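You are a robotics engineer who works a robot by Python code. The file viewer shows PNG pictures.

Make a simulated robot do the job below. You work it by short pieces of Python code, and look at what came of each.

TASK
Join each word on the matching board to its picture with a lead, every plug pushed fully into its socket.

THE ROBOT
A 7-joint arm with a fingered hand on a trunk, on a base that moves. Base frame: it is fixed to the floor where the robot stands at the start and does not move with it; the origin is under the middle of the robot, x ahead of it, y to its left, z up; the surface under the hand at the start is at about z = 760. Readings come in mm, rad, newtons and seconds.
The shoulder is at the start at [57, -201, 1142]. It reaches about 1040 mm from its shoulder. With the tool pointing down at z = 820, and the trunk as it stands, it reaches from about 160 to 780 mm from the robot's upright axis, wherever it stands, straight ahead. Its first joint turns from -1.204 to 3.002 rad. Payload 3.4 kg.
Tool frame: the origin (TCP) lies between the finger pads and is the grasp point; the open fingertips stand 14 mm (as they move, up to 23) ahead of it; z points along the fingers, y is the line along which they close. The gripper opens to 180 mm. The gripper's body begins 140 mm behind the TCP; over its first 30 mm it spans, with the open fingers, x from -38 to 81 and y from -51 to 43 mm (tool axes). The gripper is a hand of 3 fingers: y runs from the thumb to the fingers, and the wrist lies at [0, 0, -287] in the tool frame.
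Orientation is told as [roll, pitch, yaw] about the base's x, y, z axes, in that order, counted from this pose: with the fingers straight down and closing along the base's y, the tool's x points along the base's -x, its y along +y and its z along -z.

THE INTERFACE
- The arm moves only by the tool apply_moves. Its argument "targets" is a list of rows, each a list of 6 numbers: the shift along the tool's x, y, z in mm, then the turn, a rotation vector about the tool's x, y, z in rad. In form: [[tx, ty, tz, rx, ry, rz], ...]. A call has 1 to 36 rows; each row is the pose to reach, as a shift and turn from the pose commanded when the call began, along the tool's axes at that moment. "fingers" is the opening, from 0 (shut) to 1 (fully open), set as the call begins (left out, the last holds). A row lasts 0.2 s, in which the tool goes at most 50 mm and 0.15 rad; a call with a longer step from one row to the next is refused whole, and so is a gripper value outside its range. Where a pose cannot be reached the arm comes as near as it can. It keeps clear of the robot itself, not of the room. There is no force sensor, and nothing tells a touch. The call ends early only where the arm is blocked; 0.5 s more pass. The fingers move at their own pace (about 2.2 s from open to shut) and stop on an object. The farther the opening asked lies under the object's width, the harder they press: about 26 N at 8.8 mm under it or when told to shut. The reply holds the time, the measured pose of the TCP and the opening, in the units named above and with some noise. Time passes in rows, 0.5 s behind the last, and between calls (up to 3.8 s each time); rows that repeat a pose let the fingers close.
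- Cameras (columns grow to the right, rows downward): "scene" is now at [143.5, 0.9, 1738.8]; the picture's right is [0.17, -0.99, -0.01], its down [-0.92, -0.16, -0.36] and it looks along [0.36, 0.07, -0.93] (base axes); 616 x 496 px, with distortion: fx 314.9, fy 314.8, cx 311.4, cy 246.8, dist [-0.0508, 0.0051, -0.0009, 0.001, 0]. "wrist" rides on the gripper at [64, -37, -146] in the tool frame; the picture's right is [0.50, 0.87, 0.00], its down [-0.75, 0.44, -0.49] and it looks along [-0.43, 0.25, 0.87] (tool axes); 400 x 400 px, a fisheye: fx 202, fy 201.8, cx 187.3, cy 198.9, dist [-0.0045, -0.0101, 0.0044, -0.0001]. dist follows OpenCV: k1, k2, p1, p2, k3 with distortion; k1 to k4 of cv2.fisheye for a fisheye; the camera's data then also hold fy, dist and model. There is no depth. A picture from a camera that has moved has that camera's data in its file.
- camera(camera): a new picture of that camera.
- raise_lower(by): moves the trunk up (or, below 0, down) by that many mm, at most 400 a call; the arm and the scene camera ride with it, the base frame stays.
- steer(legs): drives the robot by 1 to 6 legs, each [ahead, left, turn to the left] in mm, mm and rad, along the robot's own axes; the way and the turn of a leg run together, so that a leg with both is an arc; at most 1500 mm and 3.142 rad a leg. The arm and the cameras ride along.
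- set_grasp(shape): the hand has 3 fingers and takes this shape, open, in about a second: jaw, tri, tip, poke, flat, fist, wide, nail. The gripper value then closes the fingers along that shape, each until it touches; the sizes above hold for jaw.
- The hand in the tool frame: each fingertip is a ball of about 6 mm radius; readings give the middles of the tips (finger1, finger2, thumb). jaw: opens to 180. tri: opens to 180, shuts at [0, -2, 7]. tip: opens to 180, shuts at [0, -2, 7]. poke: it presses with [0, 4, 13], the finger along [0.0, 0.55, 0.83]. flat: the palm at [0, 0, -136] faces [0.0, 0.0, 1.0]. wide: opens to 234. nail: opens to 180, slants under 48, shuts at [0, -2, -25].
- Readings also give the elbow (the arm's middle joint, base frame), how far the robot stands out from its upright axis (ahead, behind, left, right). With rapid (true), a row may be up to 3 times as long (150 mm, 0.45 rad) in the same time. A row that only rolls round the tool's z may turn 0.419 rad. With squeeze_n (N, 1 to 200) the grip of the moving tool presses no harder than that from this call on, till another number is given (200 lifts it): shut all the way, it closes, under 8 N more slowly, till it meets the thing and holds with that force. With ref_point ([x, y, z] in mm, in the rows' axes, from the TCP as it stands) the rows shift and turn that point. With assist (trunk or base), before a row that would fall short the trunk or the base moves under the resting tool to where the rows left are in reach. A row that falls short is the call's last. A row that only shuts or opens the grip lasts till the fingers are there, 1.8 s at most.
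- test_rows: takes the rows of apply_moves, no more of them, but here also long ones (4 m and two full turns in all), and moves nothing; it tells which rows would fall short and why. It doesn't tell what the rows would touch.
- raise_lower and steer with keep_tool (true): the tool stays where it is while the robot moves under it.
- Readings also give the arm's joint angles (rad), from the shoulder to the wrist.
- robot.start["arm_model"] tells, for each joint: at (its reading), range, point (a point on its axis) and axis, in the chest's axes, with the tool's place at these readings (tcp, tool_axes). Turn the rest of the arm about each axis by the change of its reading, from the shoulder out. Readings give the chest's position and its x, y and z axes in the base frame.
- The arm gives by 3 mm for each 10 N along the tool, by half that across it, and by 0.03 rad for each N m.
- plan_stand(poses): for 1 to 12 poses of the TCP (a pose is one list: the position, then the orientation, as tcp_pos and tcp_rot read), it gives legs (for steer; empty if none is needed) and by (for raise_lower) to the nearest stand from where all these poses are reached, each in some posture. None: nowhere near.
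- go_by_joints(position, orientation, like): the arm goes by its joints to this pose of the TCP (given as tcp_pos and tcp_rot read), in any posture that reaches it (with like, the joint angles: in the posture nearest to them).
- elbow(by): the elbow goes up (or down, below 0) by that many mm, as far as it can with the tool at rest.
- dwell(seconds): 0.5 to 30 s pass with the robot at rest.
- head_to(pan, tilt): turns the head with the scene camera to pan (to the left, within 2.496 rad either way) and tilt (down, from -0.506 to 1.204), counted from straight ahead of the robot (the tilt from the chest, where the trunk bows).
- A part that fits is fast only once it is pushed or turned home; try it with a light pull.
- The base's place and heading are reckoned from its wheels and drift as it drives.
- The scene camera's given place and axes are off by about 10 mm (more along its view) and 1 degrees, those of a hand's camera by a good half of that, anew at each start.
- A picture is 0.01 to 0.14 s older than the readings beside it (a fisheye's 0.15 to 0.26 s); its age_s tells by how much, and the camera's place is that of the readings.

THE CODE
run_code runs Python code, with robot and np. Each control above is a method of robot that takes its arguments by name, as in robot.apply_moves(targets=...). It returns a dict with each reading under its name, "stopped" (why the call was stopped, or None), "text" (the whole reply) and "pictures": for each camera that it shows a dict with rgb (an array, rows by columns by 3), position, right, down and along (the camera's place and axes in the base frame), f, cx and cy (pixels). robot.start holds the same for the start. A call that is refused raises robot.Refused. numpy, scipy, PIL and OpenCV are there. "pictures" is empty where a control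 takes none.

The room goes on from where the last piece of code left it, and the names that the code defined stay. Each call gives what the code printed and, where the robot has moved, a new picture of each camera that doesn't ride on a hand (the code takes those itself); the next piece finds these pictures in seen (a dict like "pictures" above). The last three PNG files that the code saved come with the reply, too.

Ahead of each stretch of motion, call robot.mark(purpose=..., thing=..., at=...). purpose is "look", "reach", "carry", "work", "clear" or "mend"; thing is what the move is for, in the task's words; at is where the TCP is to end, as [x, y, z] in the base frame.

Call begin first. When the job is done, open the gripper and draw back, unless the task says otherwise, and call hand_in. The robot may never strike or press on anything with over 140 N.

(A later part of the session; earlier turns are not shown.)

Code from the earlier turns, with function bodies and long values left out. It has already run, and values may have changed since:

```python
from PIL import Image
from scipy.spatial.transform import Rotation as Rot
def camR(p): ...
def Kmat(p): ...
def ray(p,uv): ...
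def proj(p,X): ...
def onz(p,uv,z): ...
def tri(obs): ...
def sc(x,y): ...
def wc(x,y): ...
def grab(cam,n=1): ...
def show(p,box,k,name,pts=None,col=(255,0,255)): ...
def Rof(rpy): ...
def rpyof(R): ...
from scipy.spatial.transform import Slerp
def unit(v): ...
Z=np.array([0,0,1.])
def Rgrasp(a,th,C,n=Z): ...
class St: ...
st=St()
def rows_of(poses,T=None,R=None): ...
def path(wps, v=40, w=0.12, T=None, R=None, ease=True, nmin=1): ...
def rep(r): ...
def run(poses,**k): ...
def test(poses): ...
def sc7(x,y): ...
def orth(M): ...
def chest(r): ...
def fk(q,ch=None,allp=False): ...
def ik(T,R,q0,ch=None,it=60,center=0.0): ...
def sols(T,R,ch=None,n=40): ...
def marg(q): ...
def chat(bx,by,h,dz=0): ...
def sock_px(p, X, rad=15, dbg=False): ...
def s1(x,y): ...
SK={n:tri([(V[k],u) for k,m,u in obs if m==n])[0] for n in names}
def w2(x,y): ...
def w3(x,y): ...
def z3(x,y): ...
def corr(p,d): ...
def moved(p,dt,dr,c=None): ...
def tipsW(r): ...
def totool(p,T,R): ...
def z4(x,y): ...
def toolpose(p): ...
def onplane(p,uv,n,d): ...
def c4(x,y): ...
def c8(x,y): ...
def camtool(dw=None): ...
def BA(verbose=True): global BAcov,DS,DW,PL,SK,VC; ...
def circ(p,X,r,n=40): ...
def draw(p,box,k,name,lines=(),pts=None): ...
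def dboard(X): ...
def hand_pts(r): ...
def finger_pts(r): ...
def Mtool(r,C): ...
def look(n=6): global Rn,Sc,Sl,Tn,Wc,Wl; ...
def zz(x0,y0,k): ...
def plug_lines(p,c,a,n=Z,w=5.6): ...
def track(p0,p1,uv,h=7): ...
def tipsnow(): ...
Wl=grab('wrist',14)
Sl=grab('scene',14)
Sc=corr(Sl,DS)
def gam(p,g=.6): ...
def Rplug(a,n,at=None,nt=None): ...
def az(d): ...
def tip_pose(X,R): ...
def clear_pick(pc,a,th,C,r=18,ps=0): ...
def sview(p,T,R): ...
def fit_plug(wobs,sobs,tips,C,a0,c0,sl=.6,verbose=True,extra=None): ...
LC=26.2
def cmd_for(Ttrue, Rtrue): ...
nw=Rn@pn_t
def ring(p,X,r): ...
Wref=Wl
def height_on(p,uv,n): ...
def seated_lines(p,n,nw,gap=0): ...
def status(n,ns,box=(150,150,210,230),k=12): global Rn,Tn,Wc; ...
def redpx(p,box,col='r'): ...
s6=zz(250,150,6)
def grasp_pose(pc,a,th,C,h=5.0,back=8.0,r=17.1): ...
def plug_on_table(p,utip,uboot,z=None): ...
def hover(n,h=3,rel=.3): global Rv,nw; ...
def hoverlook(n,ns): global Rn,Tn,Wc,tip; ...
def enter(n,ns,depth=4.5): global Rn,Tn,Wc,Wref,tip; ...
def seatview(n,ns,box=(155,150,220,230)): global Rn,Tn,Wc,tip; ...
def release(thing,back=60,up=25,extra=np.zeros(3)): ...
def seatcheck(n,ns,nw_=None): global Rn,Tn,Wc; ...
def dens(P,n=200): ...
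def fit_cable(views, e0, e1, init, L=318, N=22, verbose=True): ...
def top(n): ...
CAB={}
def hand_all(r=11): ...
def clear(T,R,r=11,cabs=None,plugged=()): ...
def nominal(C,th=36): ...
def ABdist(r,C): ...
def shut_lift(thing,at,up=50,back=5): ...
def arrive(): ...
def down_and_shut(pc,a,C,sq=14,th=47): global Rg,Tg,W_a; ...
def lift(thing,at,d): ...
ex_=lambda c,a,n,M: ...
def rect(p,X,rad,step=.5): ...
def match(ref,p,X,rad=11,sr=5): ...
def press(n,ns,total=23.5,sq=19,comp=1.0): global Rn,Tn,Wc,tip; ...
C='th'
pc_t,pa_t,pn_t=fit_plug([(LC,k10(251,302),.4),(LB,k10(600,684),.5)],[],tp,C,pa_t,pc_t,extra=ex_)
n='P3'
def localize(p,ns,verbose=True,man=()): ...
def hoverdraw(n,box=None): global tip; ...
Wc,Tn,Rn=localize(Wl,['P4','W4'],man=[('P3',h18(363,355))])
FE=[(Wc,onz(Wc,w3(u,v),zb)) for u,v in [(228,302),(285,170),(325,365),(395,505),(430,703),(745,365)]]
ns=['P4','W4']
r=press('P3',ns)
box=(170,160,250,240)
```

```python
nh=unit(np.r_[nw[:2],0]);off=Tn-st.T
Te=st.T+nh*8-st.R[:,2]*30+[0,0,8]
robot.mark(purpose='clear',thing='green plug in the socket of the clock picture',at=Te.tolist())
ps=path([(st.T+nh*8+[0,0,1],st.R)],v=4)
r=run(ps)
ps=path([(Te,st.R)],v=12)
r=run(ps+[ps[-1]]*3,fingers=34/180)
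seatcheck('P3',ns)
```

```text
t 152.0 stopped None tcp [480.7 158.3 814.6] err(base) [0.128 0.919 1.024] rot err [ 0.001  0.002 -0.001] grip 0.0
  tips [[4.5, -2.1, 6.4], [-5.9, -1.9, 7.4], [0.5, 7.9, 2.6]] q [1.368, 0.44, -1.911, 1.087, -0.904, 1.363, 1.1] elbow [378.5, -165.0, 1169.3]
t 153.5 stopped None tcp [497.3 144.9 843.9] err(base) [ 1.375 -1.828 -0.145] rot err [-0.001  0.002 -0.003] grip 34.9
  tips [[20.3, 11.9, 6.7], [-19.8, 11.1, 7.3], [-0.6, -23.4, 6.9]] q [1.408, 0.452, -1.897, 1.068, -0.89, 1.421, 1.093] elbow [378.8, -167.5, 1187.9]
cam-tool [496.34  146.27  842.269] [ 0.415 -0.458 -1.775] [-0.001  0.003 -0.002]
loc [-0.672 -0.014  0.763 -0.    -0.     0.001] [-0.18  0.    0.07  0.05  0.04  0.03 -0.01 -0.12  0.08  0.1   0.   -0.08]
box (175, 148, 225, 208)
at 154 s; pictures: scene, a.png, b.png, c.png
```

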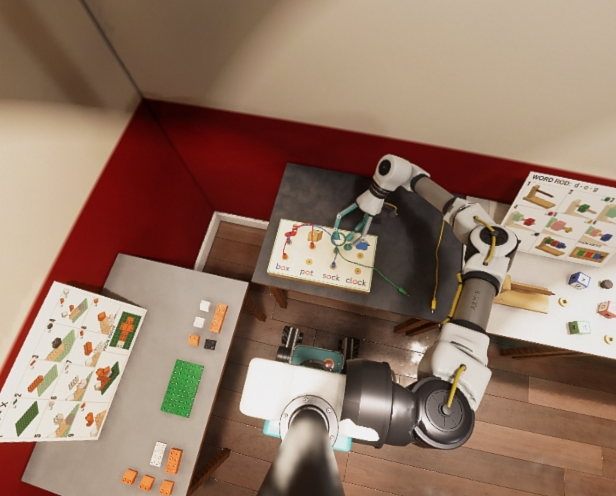

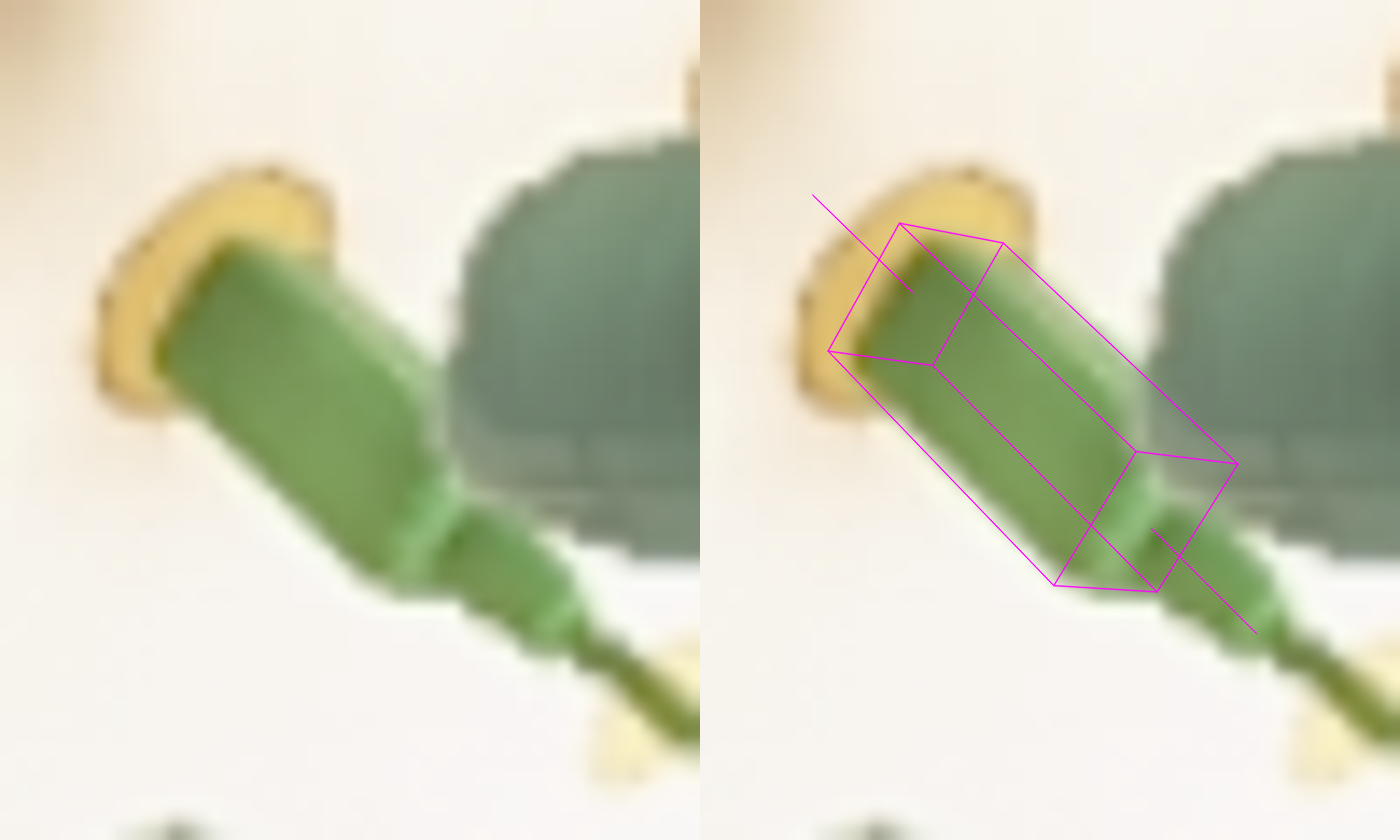

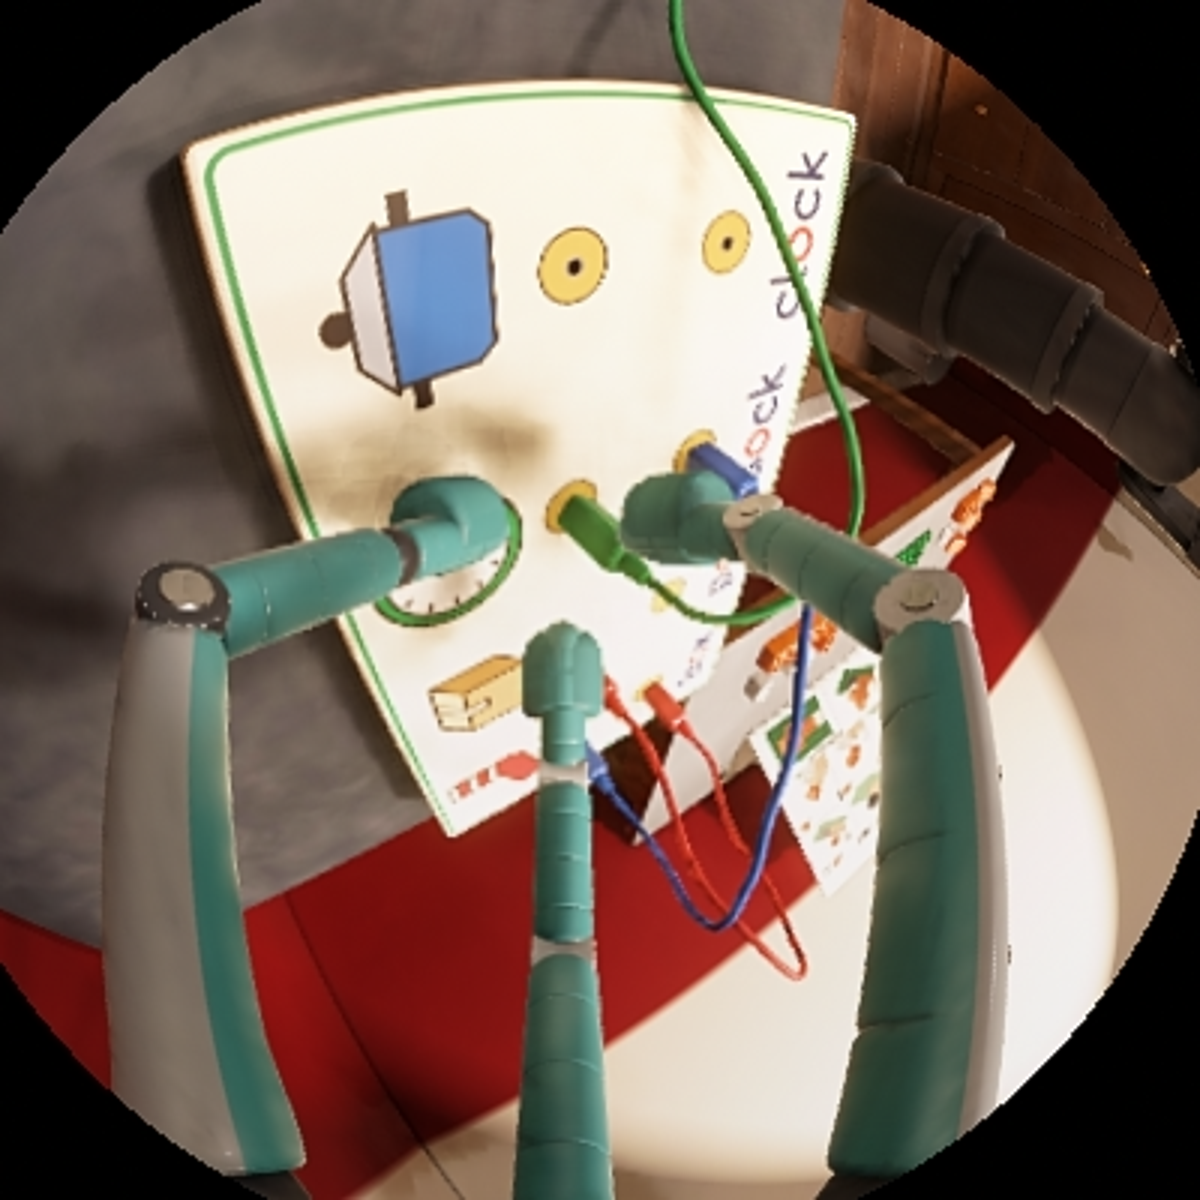

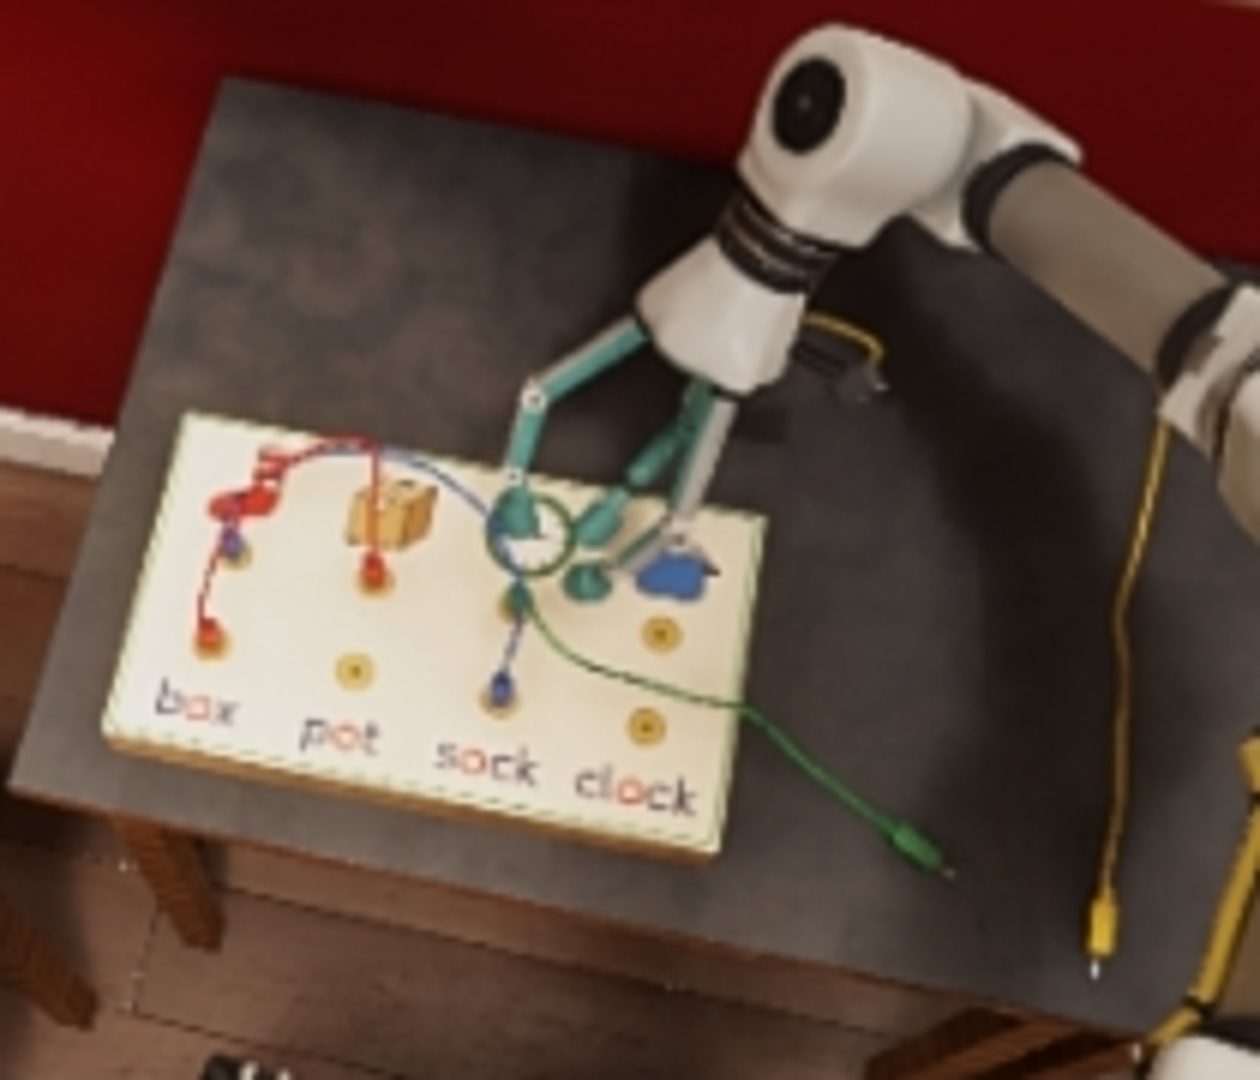

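```python
h14_=zz(175,148,14)
print('green boot height',height_on(Wc,h14_(562,632),'P3'))
Wh=FE[0][0]
def sv(p,n,nw_,k=18,gap=-.6):
    u=proj(p,SK[n]+[0,0,18]);box=(int(u[0])-25,int(u[1])-25,int(u[0])+25,int(u[1])+25);print('box',box)
    return np.hstack([draw(gam(p),box,k,None),draw(gam(p),box,k,None,seated_lines(p,n,nw_,gap)+[ring(p,SK[n],10.7)])])
Image.fromarray(sv(Wh,'W3',az(15))).save('a.png')
Image.fromarray(sv(Wc,'P3',az(-40))).save('b.png')
```

```text
green boot height (np.float64(40.12), -0.34)
box (206, 130, 256, 180)
box (175, 153, 225, 203)
at 154 s; pictures: a.png, b.png
```

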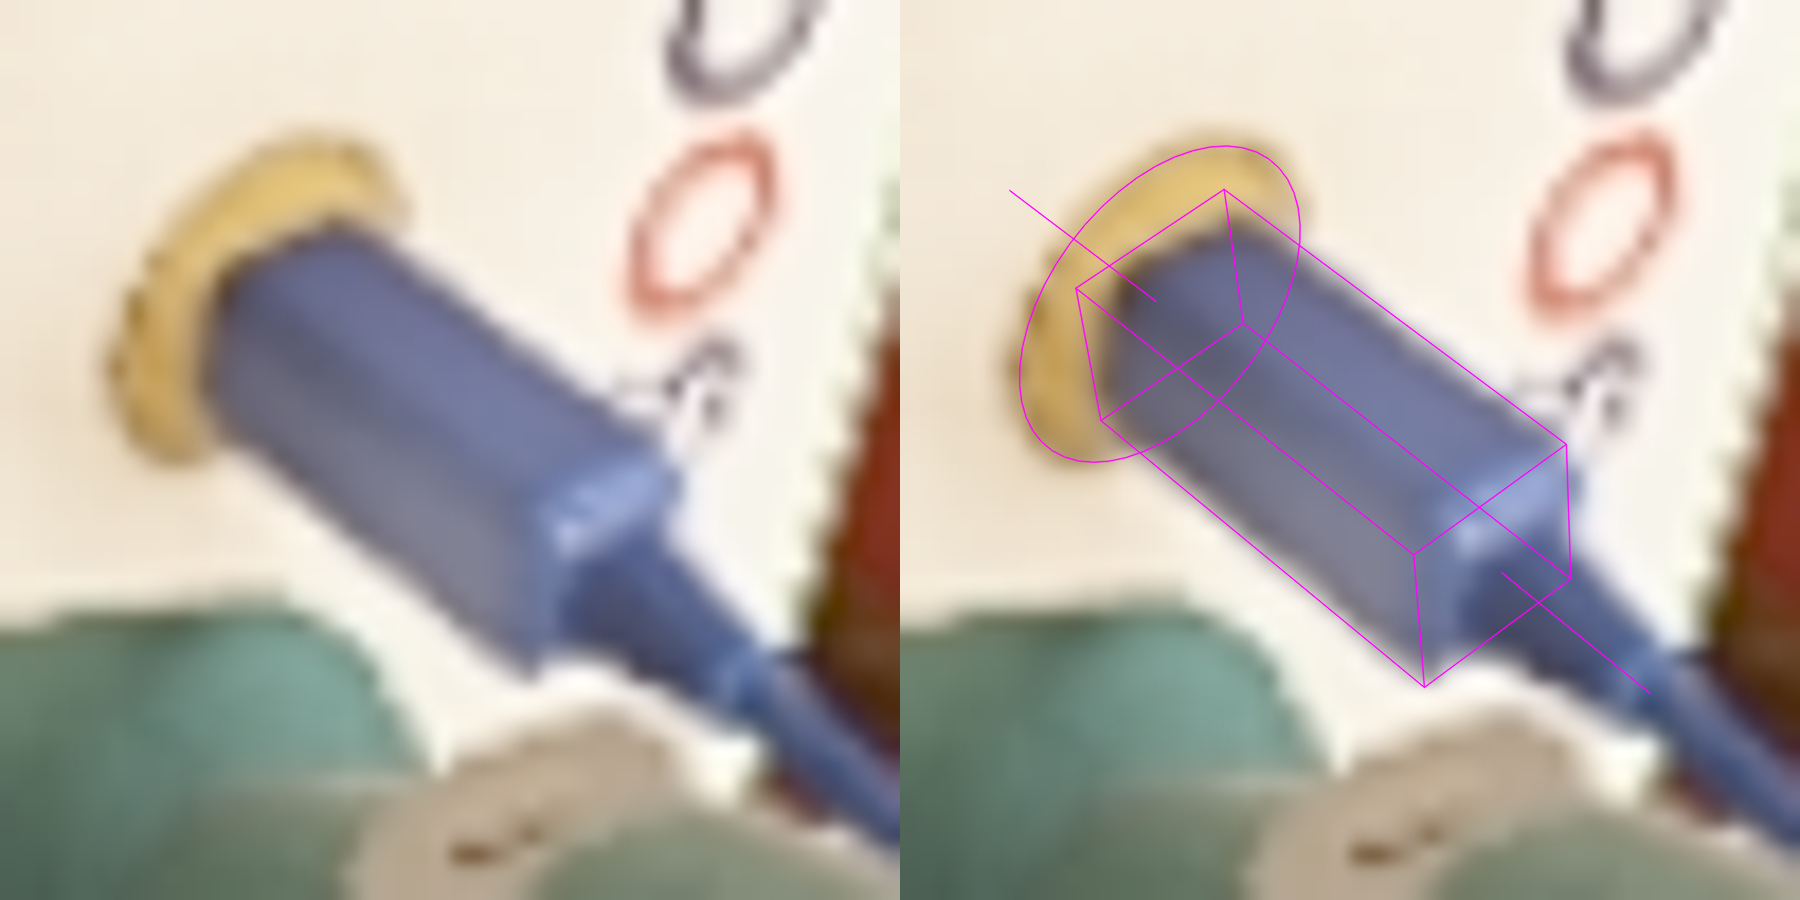

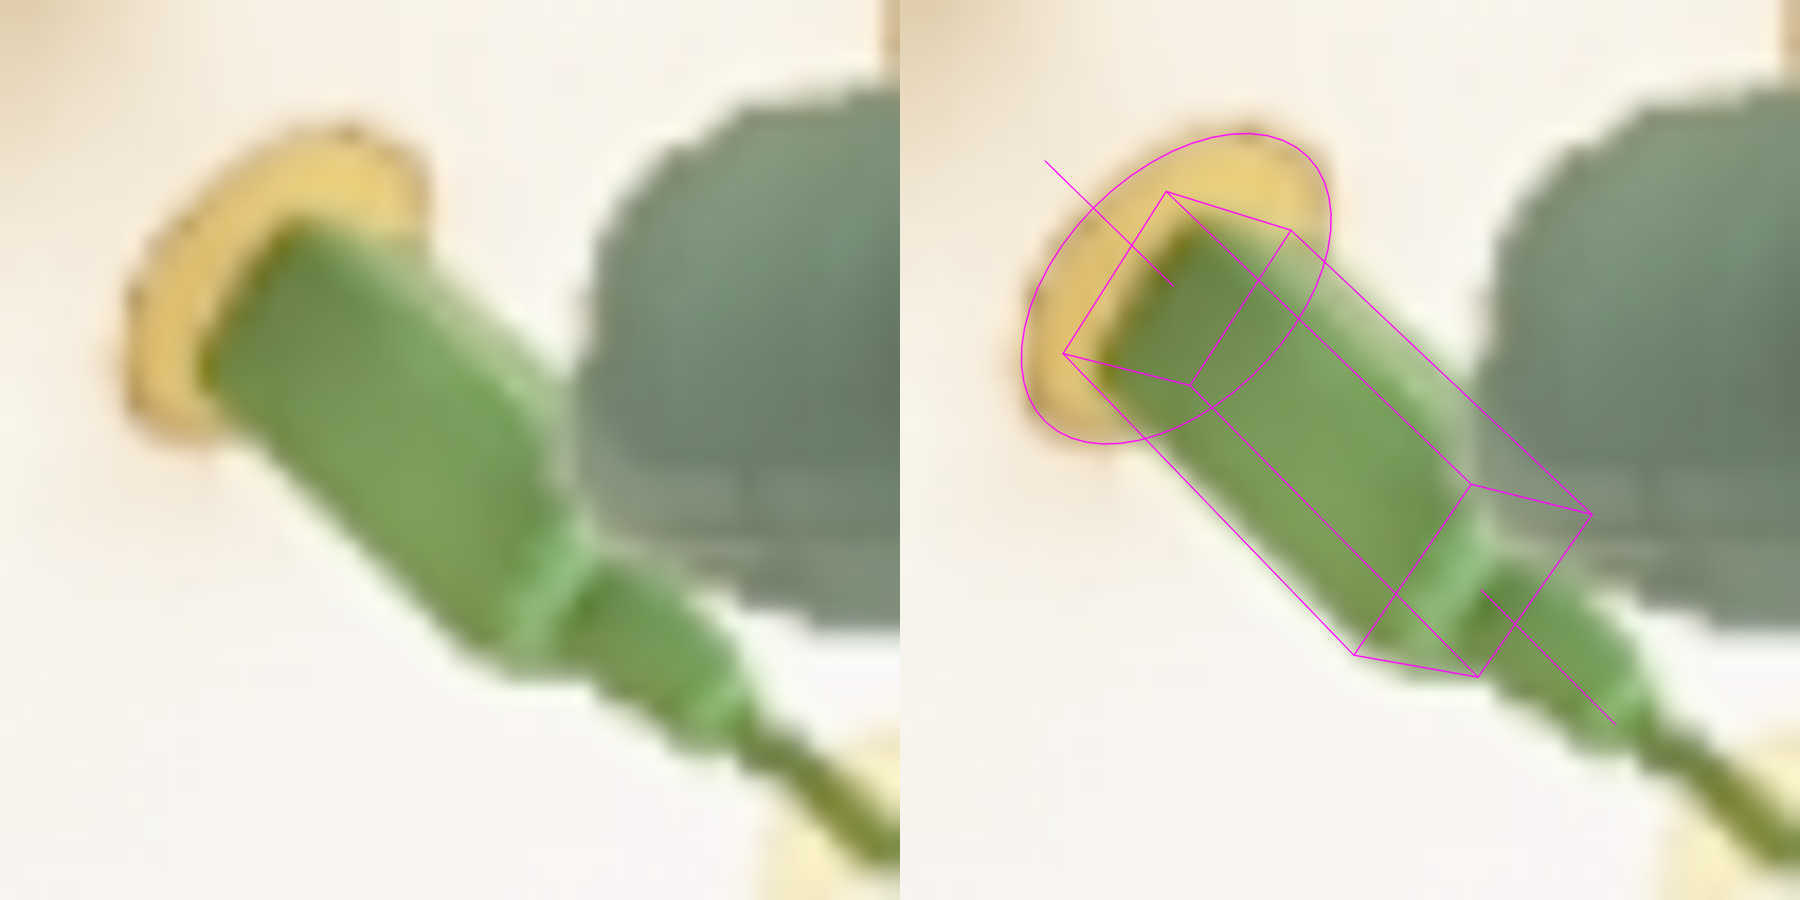

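```python
W_before=Wc
pc_t=pc_t+2.5*pn_t
Rv=Rplug(-Z,nw);T,R=tip_pose(SK['P3']+[0,0,-13.2],Rv)
Tc,Rc=T-.3*(Tn-st.T),(st.R@Rn.T)@R
robot.mark(purpose='mend',thing='green plug in the socket of the clock picture: grip anew to press it home',at=Tc.tolist())
ps=path([(Tc-Rc[:,2]*10,Rc),(Tc,Rc)],v=10)
r=run(ps+[ps[-1]]*3,fingers=24/180)
seatview('P3',ns)
print(Tn+np.array(r['fingertips'])@Rn.T-SK[n])
```

```text
t 155.2 stopped None tcp [472.3 161.6 822.7] err(base) [ 0.523 -2.022 -1.622] rot err [-0.002 -0.004 -0.005] grip 25.1
  tips [[15.0, 8.2, 7.3], [-15.8, 9.2, 7.0], [-0.4, -18.8, 7.8]] q [1.381, 0.461, -1.901, 1.147, -0.918, 1.346, 1.136] elbow [378.2, -172.6, 1176.4]
cam-tool [472.539 162.824 822.785] [ 0.762 -0.798 -1.537] [-0.002 -0.002 -0.002]
loc [-0.335 -0.161  0.189 -0.001  0.001 -0.   ] [-0.19  0.    0.2   0.07  0.02 -0.05 -0.03 -0.04  0.06  0.07  0.04 -0.02 -0.09 -0.03]
off [ 0.428 -0.958 -1.349] tip (if not slipped) [  0.68   -0.864 -14.284] axis [ 0.004 -0.001 -1.   ]
[[-10.558 -12.164  23.002]
 [  7.414  12.871  23.154]
 [ 15.133 -12.637   5.504]]
at 155 s; pictures: scene, a.png
```

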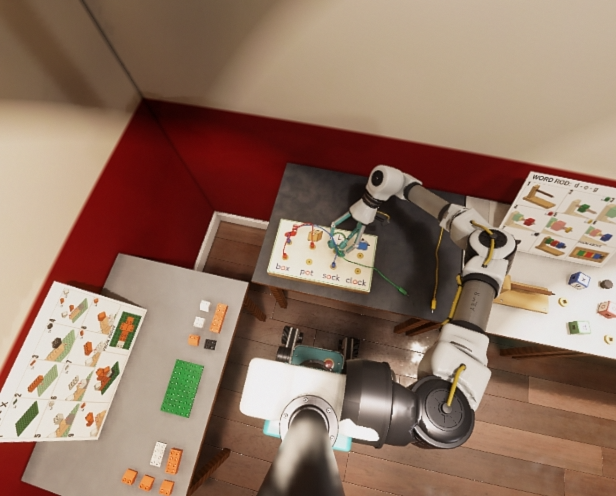

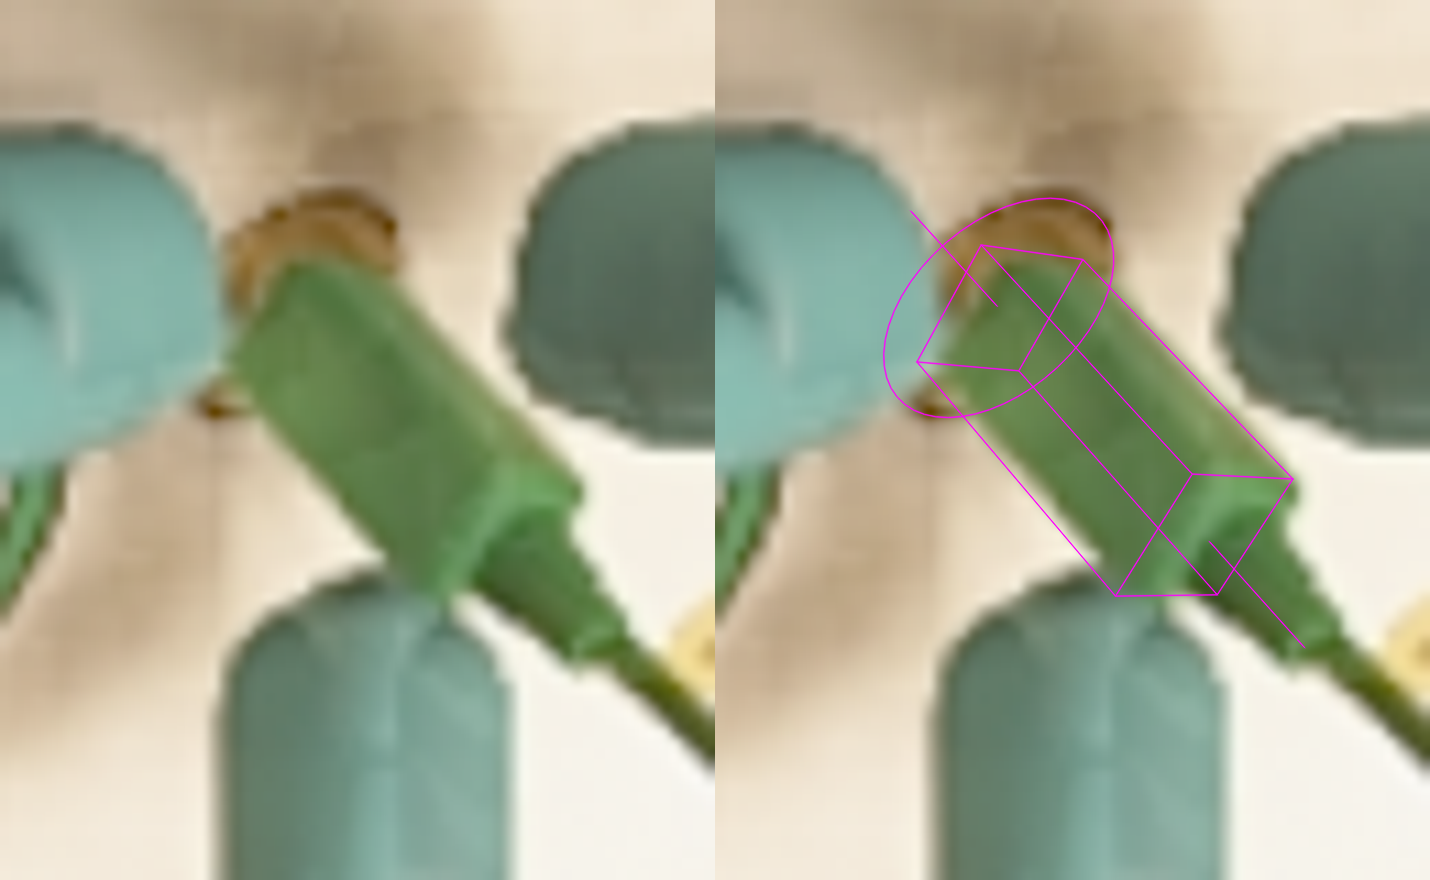

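```python
k11=zz(155,150,11);print('before',height_on(Wc,k11(600,647),'P3'));W_b2=Wc
robot.mark(purpose='work',thing='green plug pressed fully into the socket of the clock picture',at=(st.T-[0,0,6]).tolist())
ps=[(st.T+[0,0,.7],st.R)]*4
ps+=path([(st.T-[0,0,6]-nh*1.0,st.R)],v=2,T=ps[0][0])
r=run(ps+[ps[-1]]*2,fingers=0,squeeze_n=18);print('AB',ABdist(r,C))
seatview('P3',ns)
print(Tn+np.array(r['fingertips'])@Rn.T-SK[n])
```

```text
before (np.float64(40.46), -0.56)
t 158.7 stopped None tcp [473.3 161.9 821.9] err(base) [ 2.341 -2.298  3.578] rot err [-0.001 -0.004 -0.004] grip 8.1
  tips [[9.5, 6.4, 5.1], [-10.5, 6.6, 5.8], [-0.5, 0.0, 4.3]] q [1.377, 0.457, -1.901, 1.14, -0.918, 1.344, 1.133] elbow [375.6, -169.4, 1173.5]
AB 20.013245613842848
cam-tool [473.291 163.269 820.791] [ 2.332 -0.929  2.468] [-0.002 -0.004 -0.004]
loc [-0.316 -0.975  0.504 -0.     0.001  0.   ] [-0.23  0.01  0.14  0.03  0.03 -0.02  0.01 -0.08  0.02  0.11  0.05 -0.04 -0.02 -0.02]
off [ 2.016 -1.904  2.973] tip (if not slipped) [  1.542  -1.2   -15.973] axis [ 0.007 -0.001 -1.   ]
[[-4.267 -9.763 21.776]
 [ 7.253  6.58  20.931]
 [ 6.105 -5.133 18.229]]
at 159 s; pictures: scene, a.png
```

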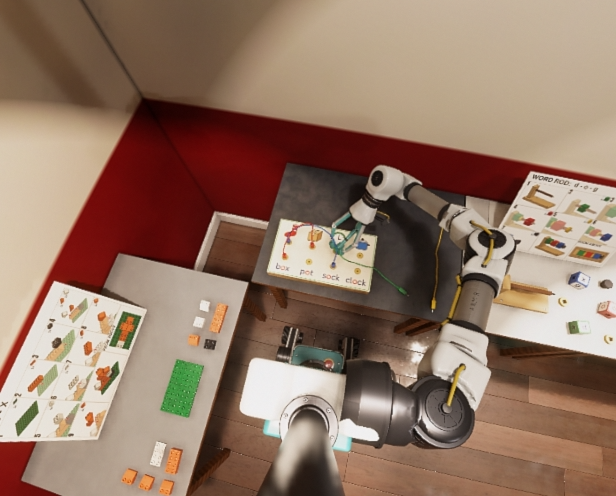

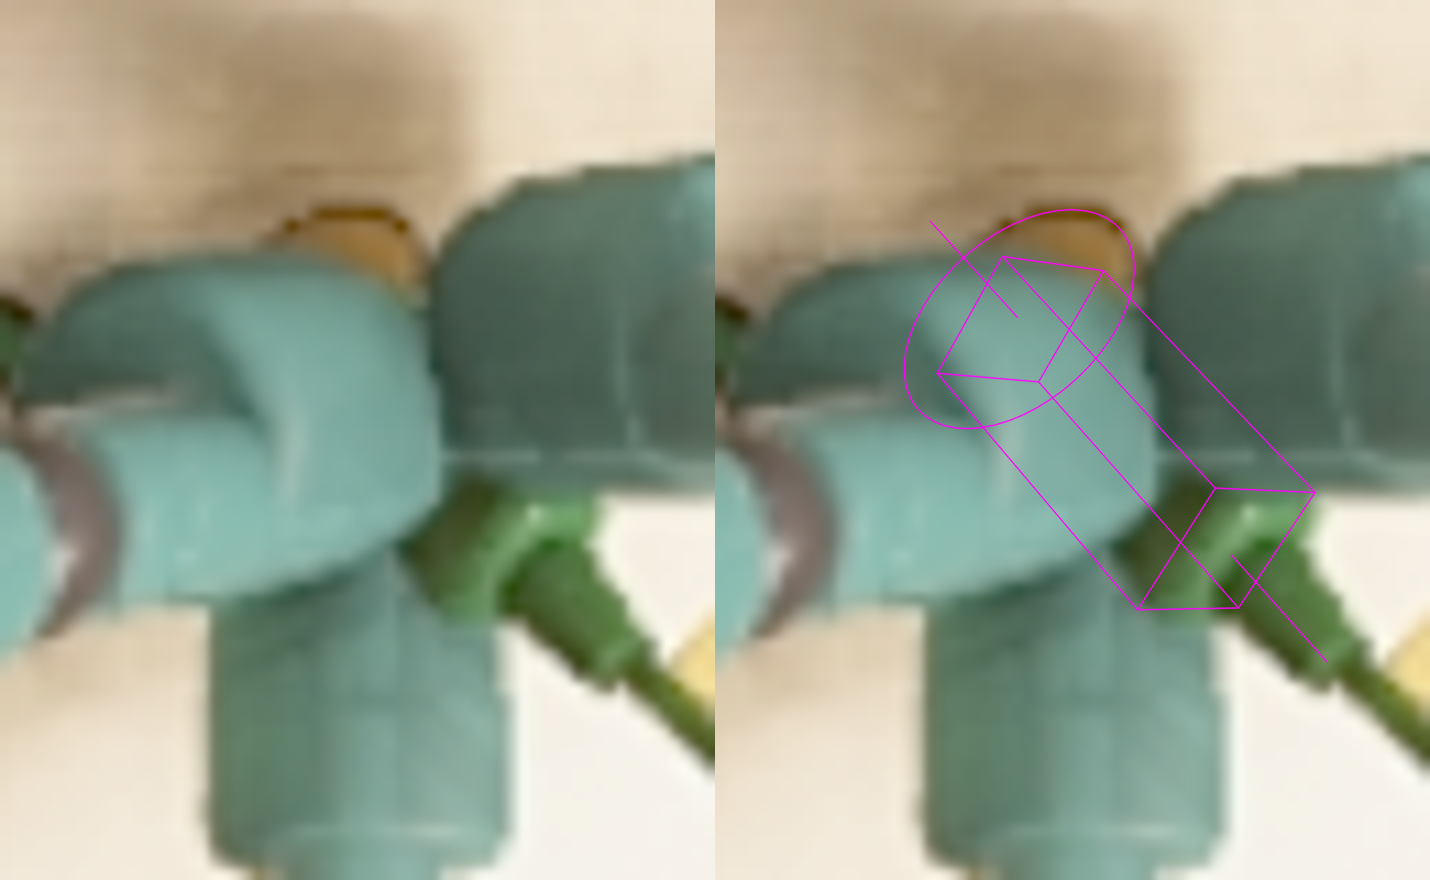

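```python
print('now',height_on(Wc,k11(620,667),'P3'));W_b3=Wc
ps=path([(st.T-[0,0,3.2]-nh*1.2,st.R)],v=1.6)
r=run(ps+[ps[-1]]*2);print('AB',ABdist(r,C))
seatview('P3',ns)
print(Tn+np.array(r['fingertips'])@Rn.T-SK[n])
```

```text
now (np.float64(40.62), -0.17)
t 160.1 stopped None tcp [474.2 161.2 821.1] err(base) [ 4.221 -3.689  5.978] rot err [-0.001 -0.004 -0.005] grip 7.4
  tips [[9.5, 6.4, 5.1], [-10.4, 7.0, 5.5], [-0.4, 1.4, 3.9]] q [1.375, 0.456, -1.899, 1.134, -0.918, 1.344, 1.129] elbow [377.8, -173.7, 1175.2]
AB 19.913061040432734
cam-tool [473.16  162.112 819.84 ] [ 3.181 -2.778  4.717] [ 0.    -0.006 -0.006]
loc [ 0.421 -0.221  0.337 -0.     0.002  0.001] [-0.15 -0.03  0.23  0.04  0.05 -0.01 -0.    0.03 -0.02 -0.   -0.1  -0.02  0.12 -0.02 -0.03  0.  ]
off [ 3.603 -2.998  5.054] tip (if not slipped) [  2.135  -1.532 -17.078] axis [ 0.006  0.001 -1.   ]
[[ -3.662 -10.161  20.658]
 [  7.708   6.183  20.323]
 [  5.986  -5.08   18.3  ]]
at 160 s; pictures: scene, a.png
```

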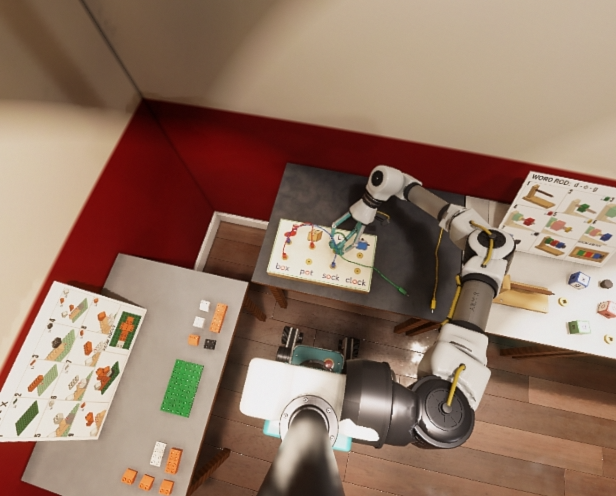

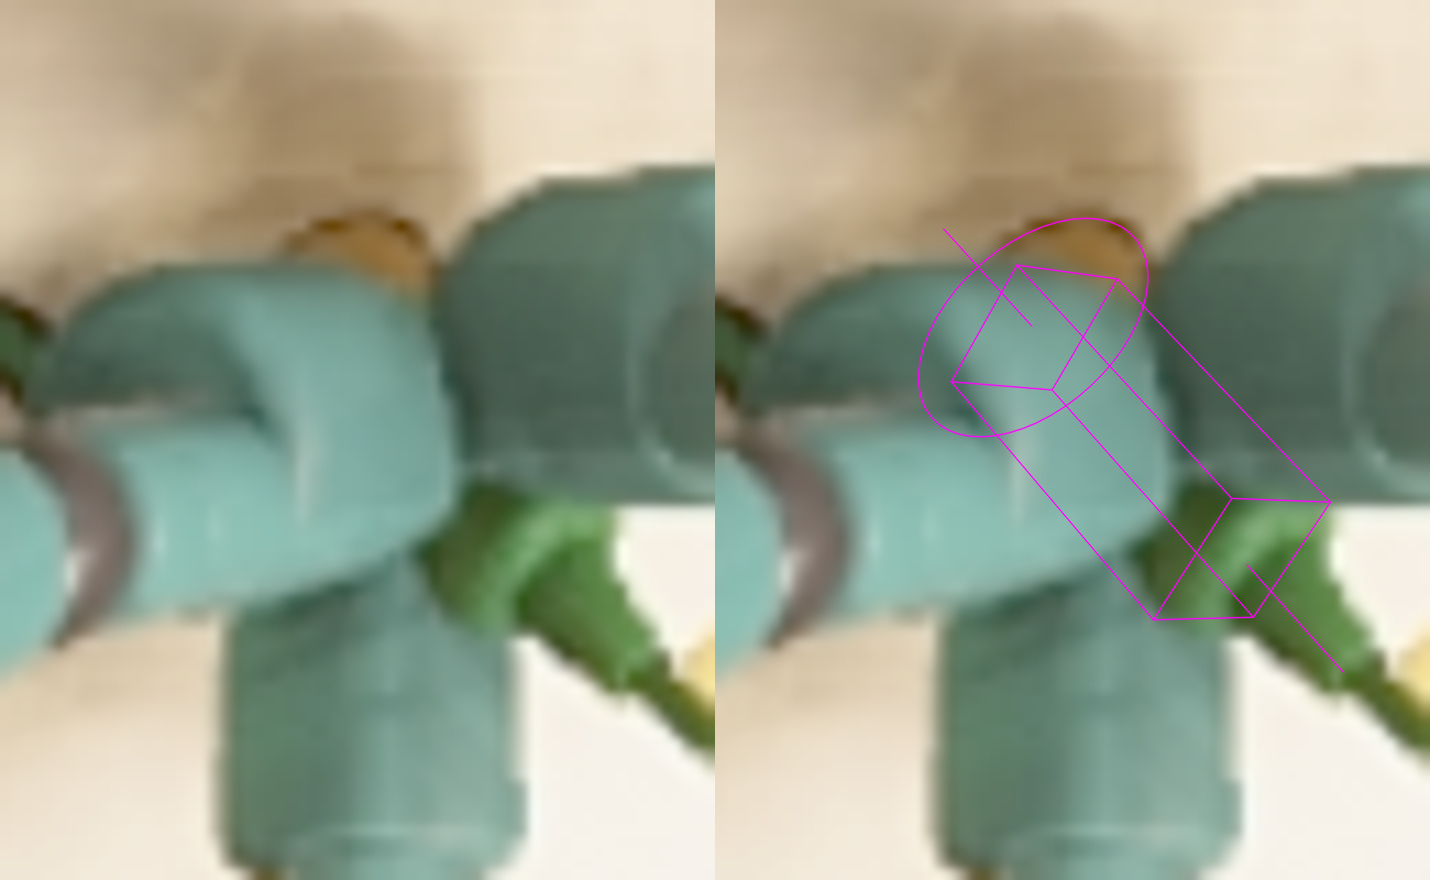

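```python
show(Sl,(380,270,430,310),20,'a.png')
print(height_on(Wc,k11(638,674),'P3'))
print(DS)
```

```text
(np.float64(40.54), -0.42)
[11.082 -9.065 17.415 -0.006 -0.017 -0.007]
at 160 s; pictures: a.png
```

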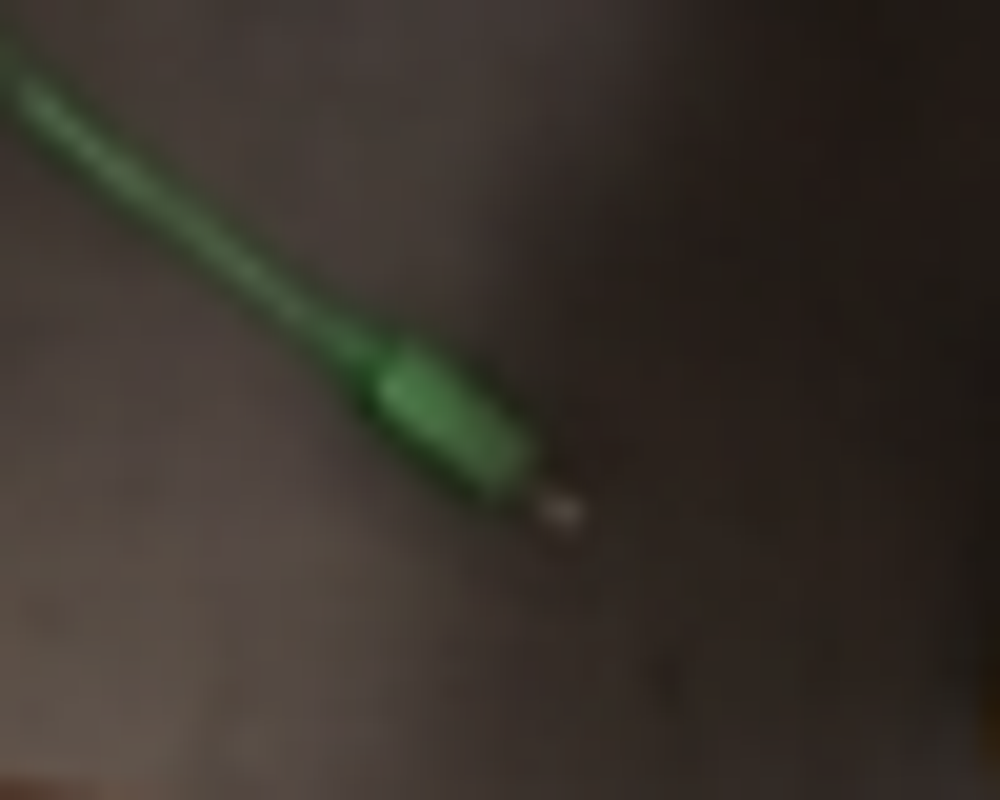

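```python
z20=zz(380,270,20)
print([ (n_,(onz(Sc,sock_px(Sc,SK[n_]),SK[n_][2])-SK[n_]).round(1)) for n_ in ('W4','P4','W2')])
pc,a=plug_on_table(Sc,z20(580,520),z20(338,338))
print(clear_pick(pc,a,47,'f1'))
q0=np.array(r['joint angles'])
for Cn in ('f1','f2','th'):
    Tg,Rg=grasp_pose(pc,a,47,Cn)
    print(Cn,'rot from now',np.degrees(Rot.from_matrix(st.R.T@Rg).magnitude()).round())
```

```text
[('W4', array([0. , 0.5, 0. ])), ('P4', array([-0.5,  0.4,  0. ])), ('W2', array([-0.2,  0.4,  0. ]))]
plug [368.757 -81.132 767.672] az -119.7 len 50.8
18.4
f1 rot from now 61.0
f2 rot from now 147.0
th rot from now 110.0
at 160 s; pictures: none, as the robot has not moved
```

```python
Uw=[w3(*u) for u in [(660,595),(690,614),(725,621),(765,612),(790,603),(857,520),(857,470),(847,410),(822,340),(795,270),(765,200),(735,145),(705,100),(682,55),(676,10)]]
Us=[s6(*u) for u in [(533,620),(560,652),(600,672),(660,688),(720,704),(760,718),(790,752),(840,795),(880,822)]]
init=np.array([SK['P3']+[0,0,40],(462,160,870),(450,130,880),(438,90,850),(425,35,803),(410,0,780),pc-26*a])
CAB['g']=fit_cable([(W_before,Uw,1.),(Sc,Us,.5)],top('P3'),(pc-26*a,-a),init)
pl=['W1','P2','W3','P1','P3']
C='f1';Tg,Rg=grasp_pose(pc,a,47,C)
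T1=st.T+[0,0,5]-st.R[:,2]*55+[0,0,25]
sl_=Slerp([0,1],Rot.from_matrix(np.array([st.R,Rg])))
wps=[(T1,st.R),(np.array([480,30,880.]),sl_(.45).as_matrix()),(Tg+[22,5,65],sl_(.92).as_matrix()),(Tg+[0,0,24]-5*a,Rg)]
ps=path(wps,v=40)
for T,R in ps: print(T.round(),clear(T,R,17,plugged=pl))
t=test(ps)
```

```text
rms 0.48
[[465. 169. 840.]
 [462. 171. 855.]
 [452. 170. 867.]
 [440. 165. 874.]
 [428. 157. 877.]
 [417. 145. 876.]
 [413. 132. 870.]
 [412. 119. 862.]
 [413. 106. 854.]
 [414.  94. 845.]
 [416.  81. 836.]
 [418.  69. 828.]
 [420.  56. 819.]
 [422.  44. 809.]
 [423.  32. 800.]
 [422.  20. 792.]
 [416.   7. 785.]
 [408.  -5. 779.]
 [401. -18. 775.]
 [394. -31. 771.]
 [388. -45. 769.]
 [382. -59. 768.]]
[479. 162. 839.] {'r': 58, 'b': 34, 'g': 4, 'W1': 154, 'P2': 53, 'W3': 37, 'P1': 137, 'P3': -2}
[495. 153. 879.] {'r': 69, 'b': 29, 'g': 27, 'W1': 175, 'P2': 78, 'W3': 68, 'P1': 155, 'P3': 34}
[498. 139. 888.] {'r': 81, 'b': 33, 'g': 41, 'W1': 189, 'P2': 94, 'W3': 81, 'P1': 170, 'P3': 46}
[496. 116. 887.] {'r': 98, 'b': 44, 'g': 45, 'W1': 207, 'P2': 111, 'W3': 90, 'P1': 191, 'P3': 49}
[491.  86. 885.] {'r': 119, 'b': 62, 'g': 61, 'W1': 232, 'P2': 136, 'W3': 96, 'P1': 216, 'P3': 62}
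[486.  54. 883.] {'r': 138, 'b': 80, 'g': 67, 'W1': 254, 'P2': 160, 'W3': 109, 'P1': 240, 'P3': 84}
[479.  27. 880.] {'r': 155, 'b': 95, 'g': 64, 'W1': 271, 'P2': 179, 'W3': 125, 'P1': 256, 'P3': 103}
[466.  -1. 875.] {'r': 175, 'b': 104, 'g': 61, 'W1': 282, 'P2': 192, 'W3': 135, 'P1': 271, 'P3': 119}
[445. -30. 869.] {'r': 201, 'b': 117, 'g': 64, 'W1': 295, 'P2': 208, 'W3': 142, 'P1': 290, 'P3': 132}
[422. -55. 860.] {'r': 200, 'b': 132, 'g': 67, 'W1': 308, 'P2': 226, 'W3': 145, 'P1': 308, 'P3': 146}
[400. -68. 847.] {'r': 171, 'b': 133, 'g': 57, 'W1': 309, 'P2': 228, 'W3': 147, 'P1': 301, 'P3': 157}
[383. -70. 822.] {'r': 139, 'b': 107, 'g': 35, 'W1': 274, 'P2': 203, 'W3': 137, 'P1': 265, 'P3': 134}
[375. -70. 802.] {'r': 123, 'b': 86, 'g': 21, 'W1': 251, 'P2': 180, 'W3': 120, 'P1': 244, 'P3': 117}
every row is in reach
fingertips at the last pose, as now bent (base frame): [[368.0, -80.0, 805.0], [365.0, -64.0, 793.0], [372.0, -73.0, 799.0]]
at 160 s; pictures: scene
```

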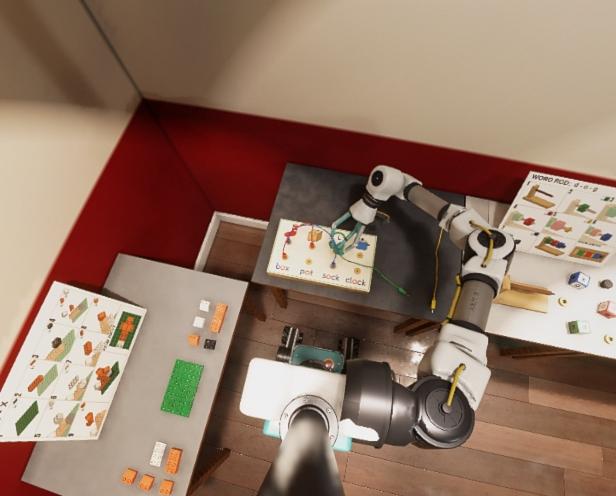

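```python
r=release('green plug in the socket of the clock picture',back=42,up=8)
seatcheck('P3',ns)
Image.fromarray(sv(Wc,'P3',az(-40))).save('a.png')
```

```text
t 161.0 stopped None tcp [474.5 161.7 822.5] err(base) [ 2.36  -1.39   2.023] rot err [-0.002 -0.003 -0.005] grip 7.0
  tips [[9.5, 6.4, 5.1], [-11.8, 5.9, 5.6], [0.0, 0.5, 5.3]] q [1.377, 0.457, -1.899, 1.138, -0.92, 1.346, 1.133] elbow [375.0, -170.2, 1177.7]
t 163.8 stopped None tcp [492.9 146.4 861.3] err(base) [-0.666 -1.66  -0.025] rot err [ 0.    -0.001 -0.002] grip 34.7
  tips [[20.5, 12.1, 7.6], [-20.6, 12.0, 7.2], [-0.1, -23.4, 6.9]] q [1.428, 0.469, -1.88, 1.11, -0.897, 1.428, 1.121] elbow [377.5, -177.2, 1193.7]
cam-tool [492.313 147.713 860.368] [-1.253 -0.347 -0.957] [-0.001  0.002 -0.001]
loc [ 0.845  0.544 -0.36  -0.    -0.001 -0.001] [-0.12 -0.02  0.12  0.03  0.01  0.03 -0.01 -0.05  0.08  0.01 -0.03  0.01 -0.09 -0.  ]
box (163, 138, 213, 198)
box (163, 143, 213, 193)
at 164 s; pictures: scene, b.png, c.png, a.png
```

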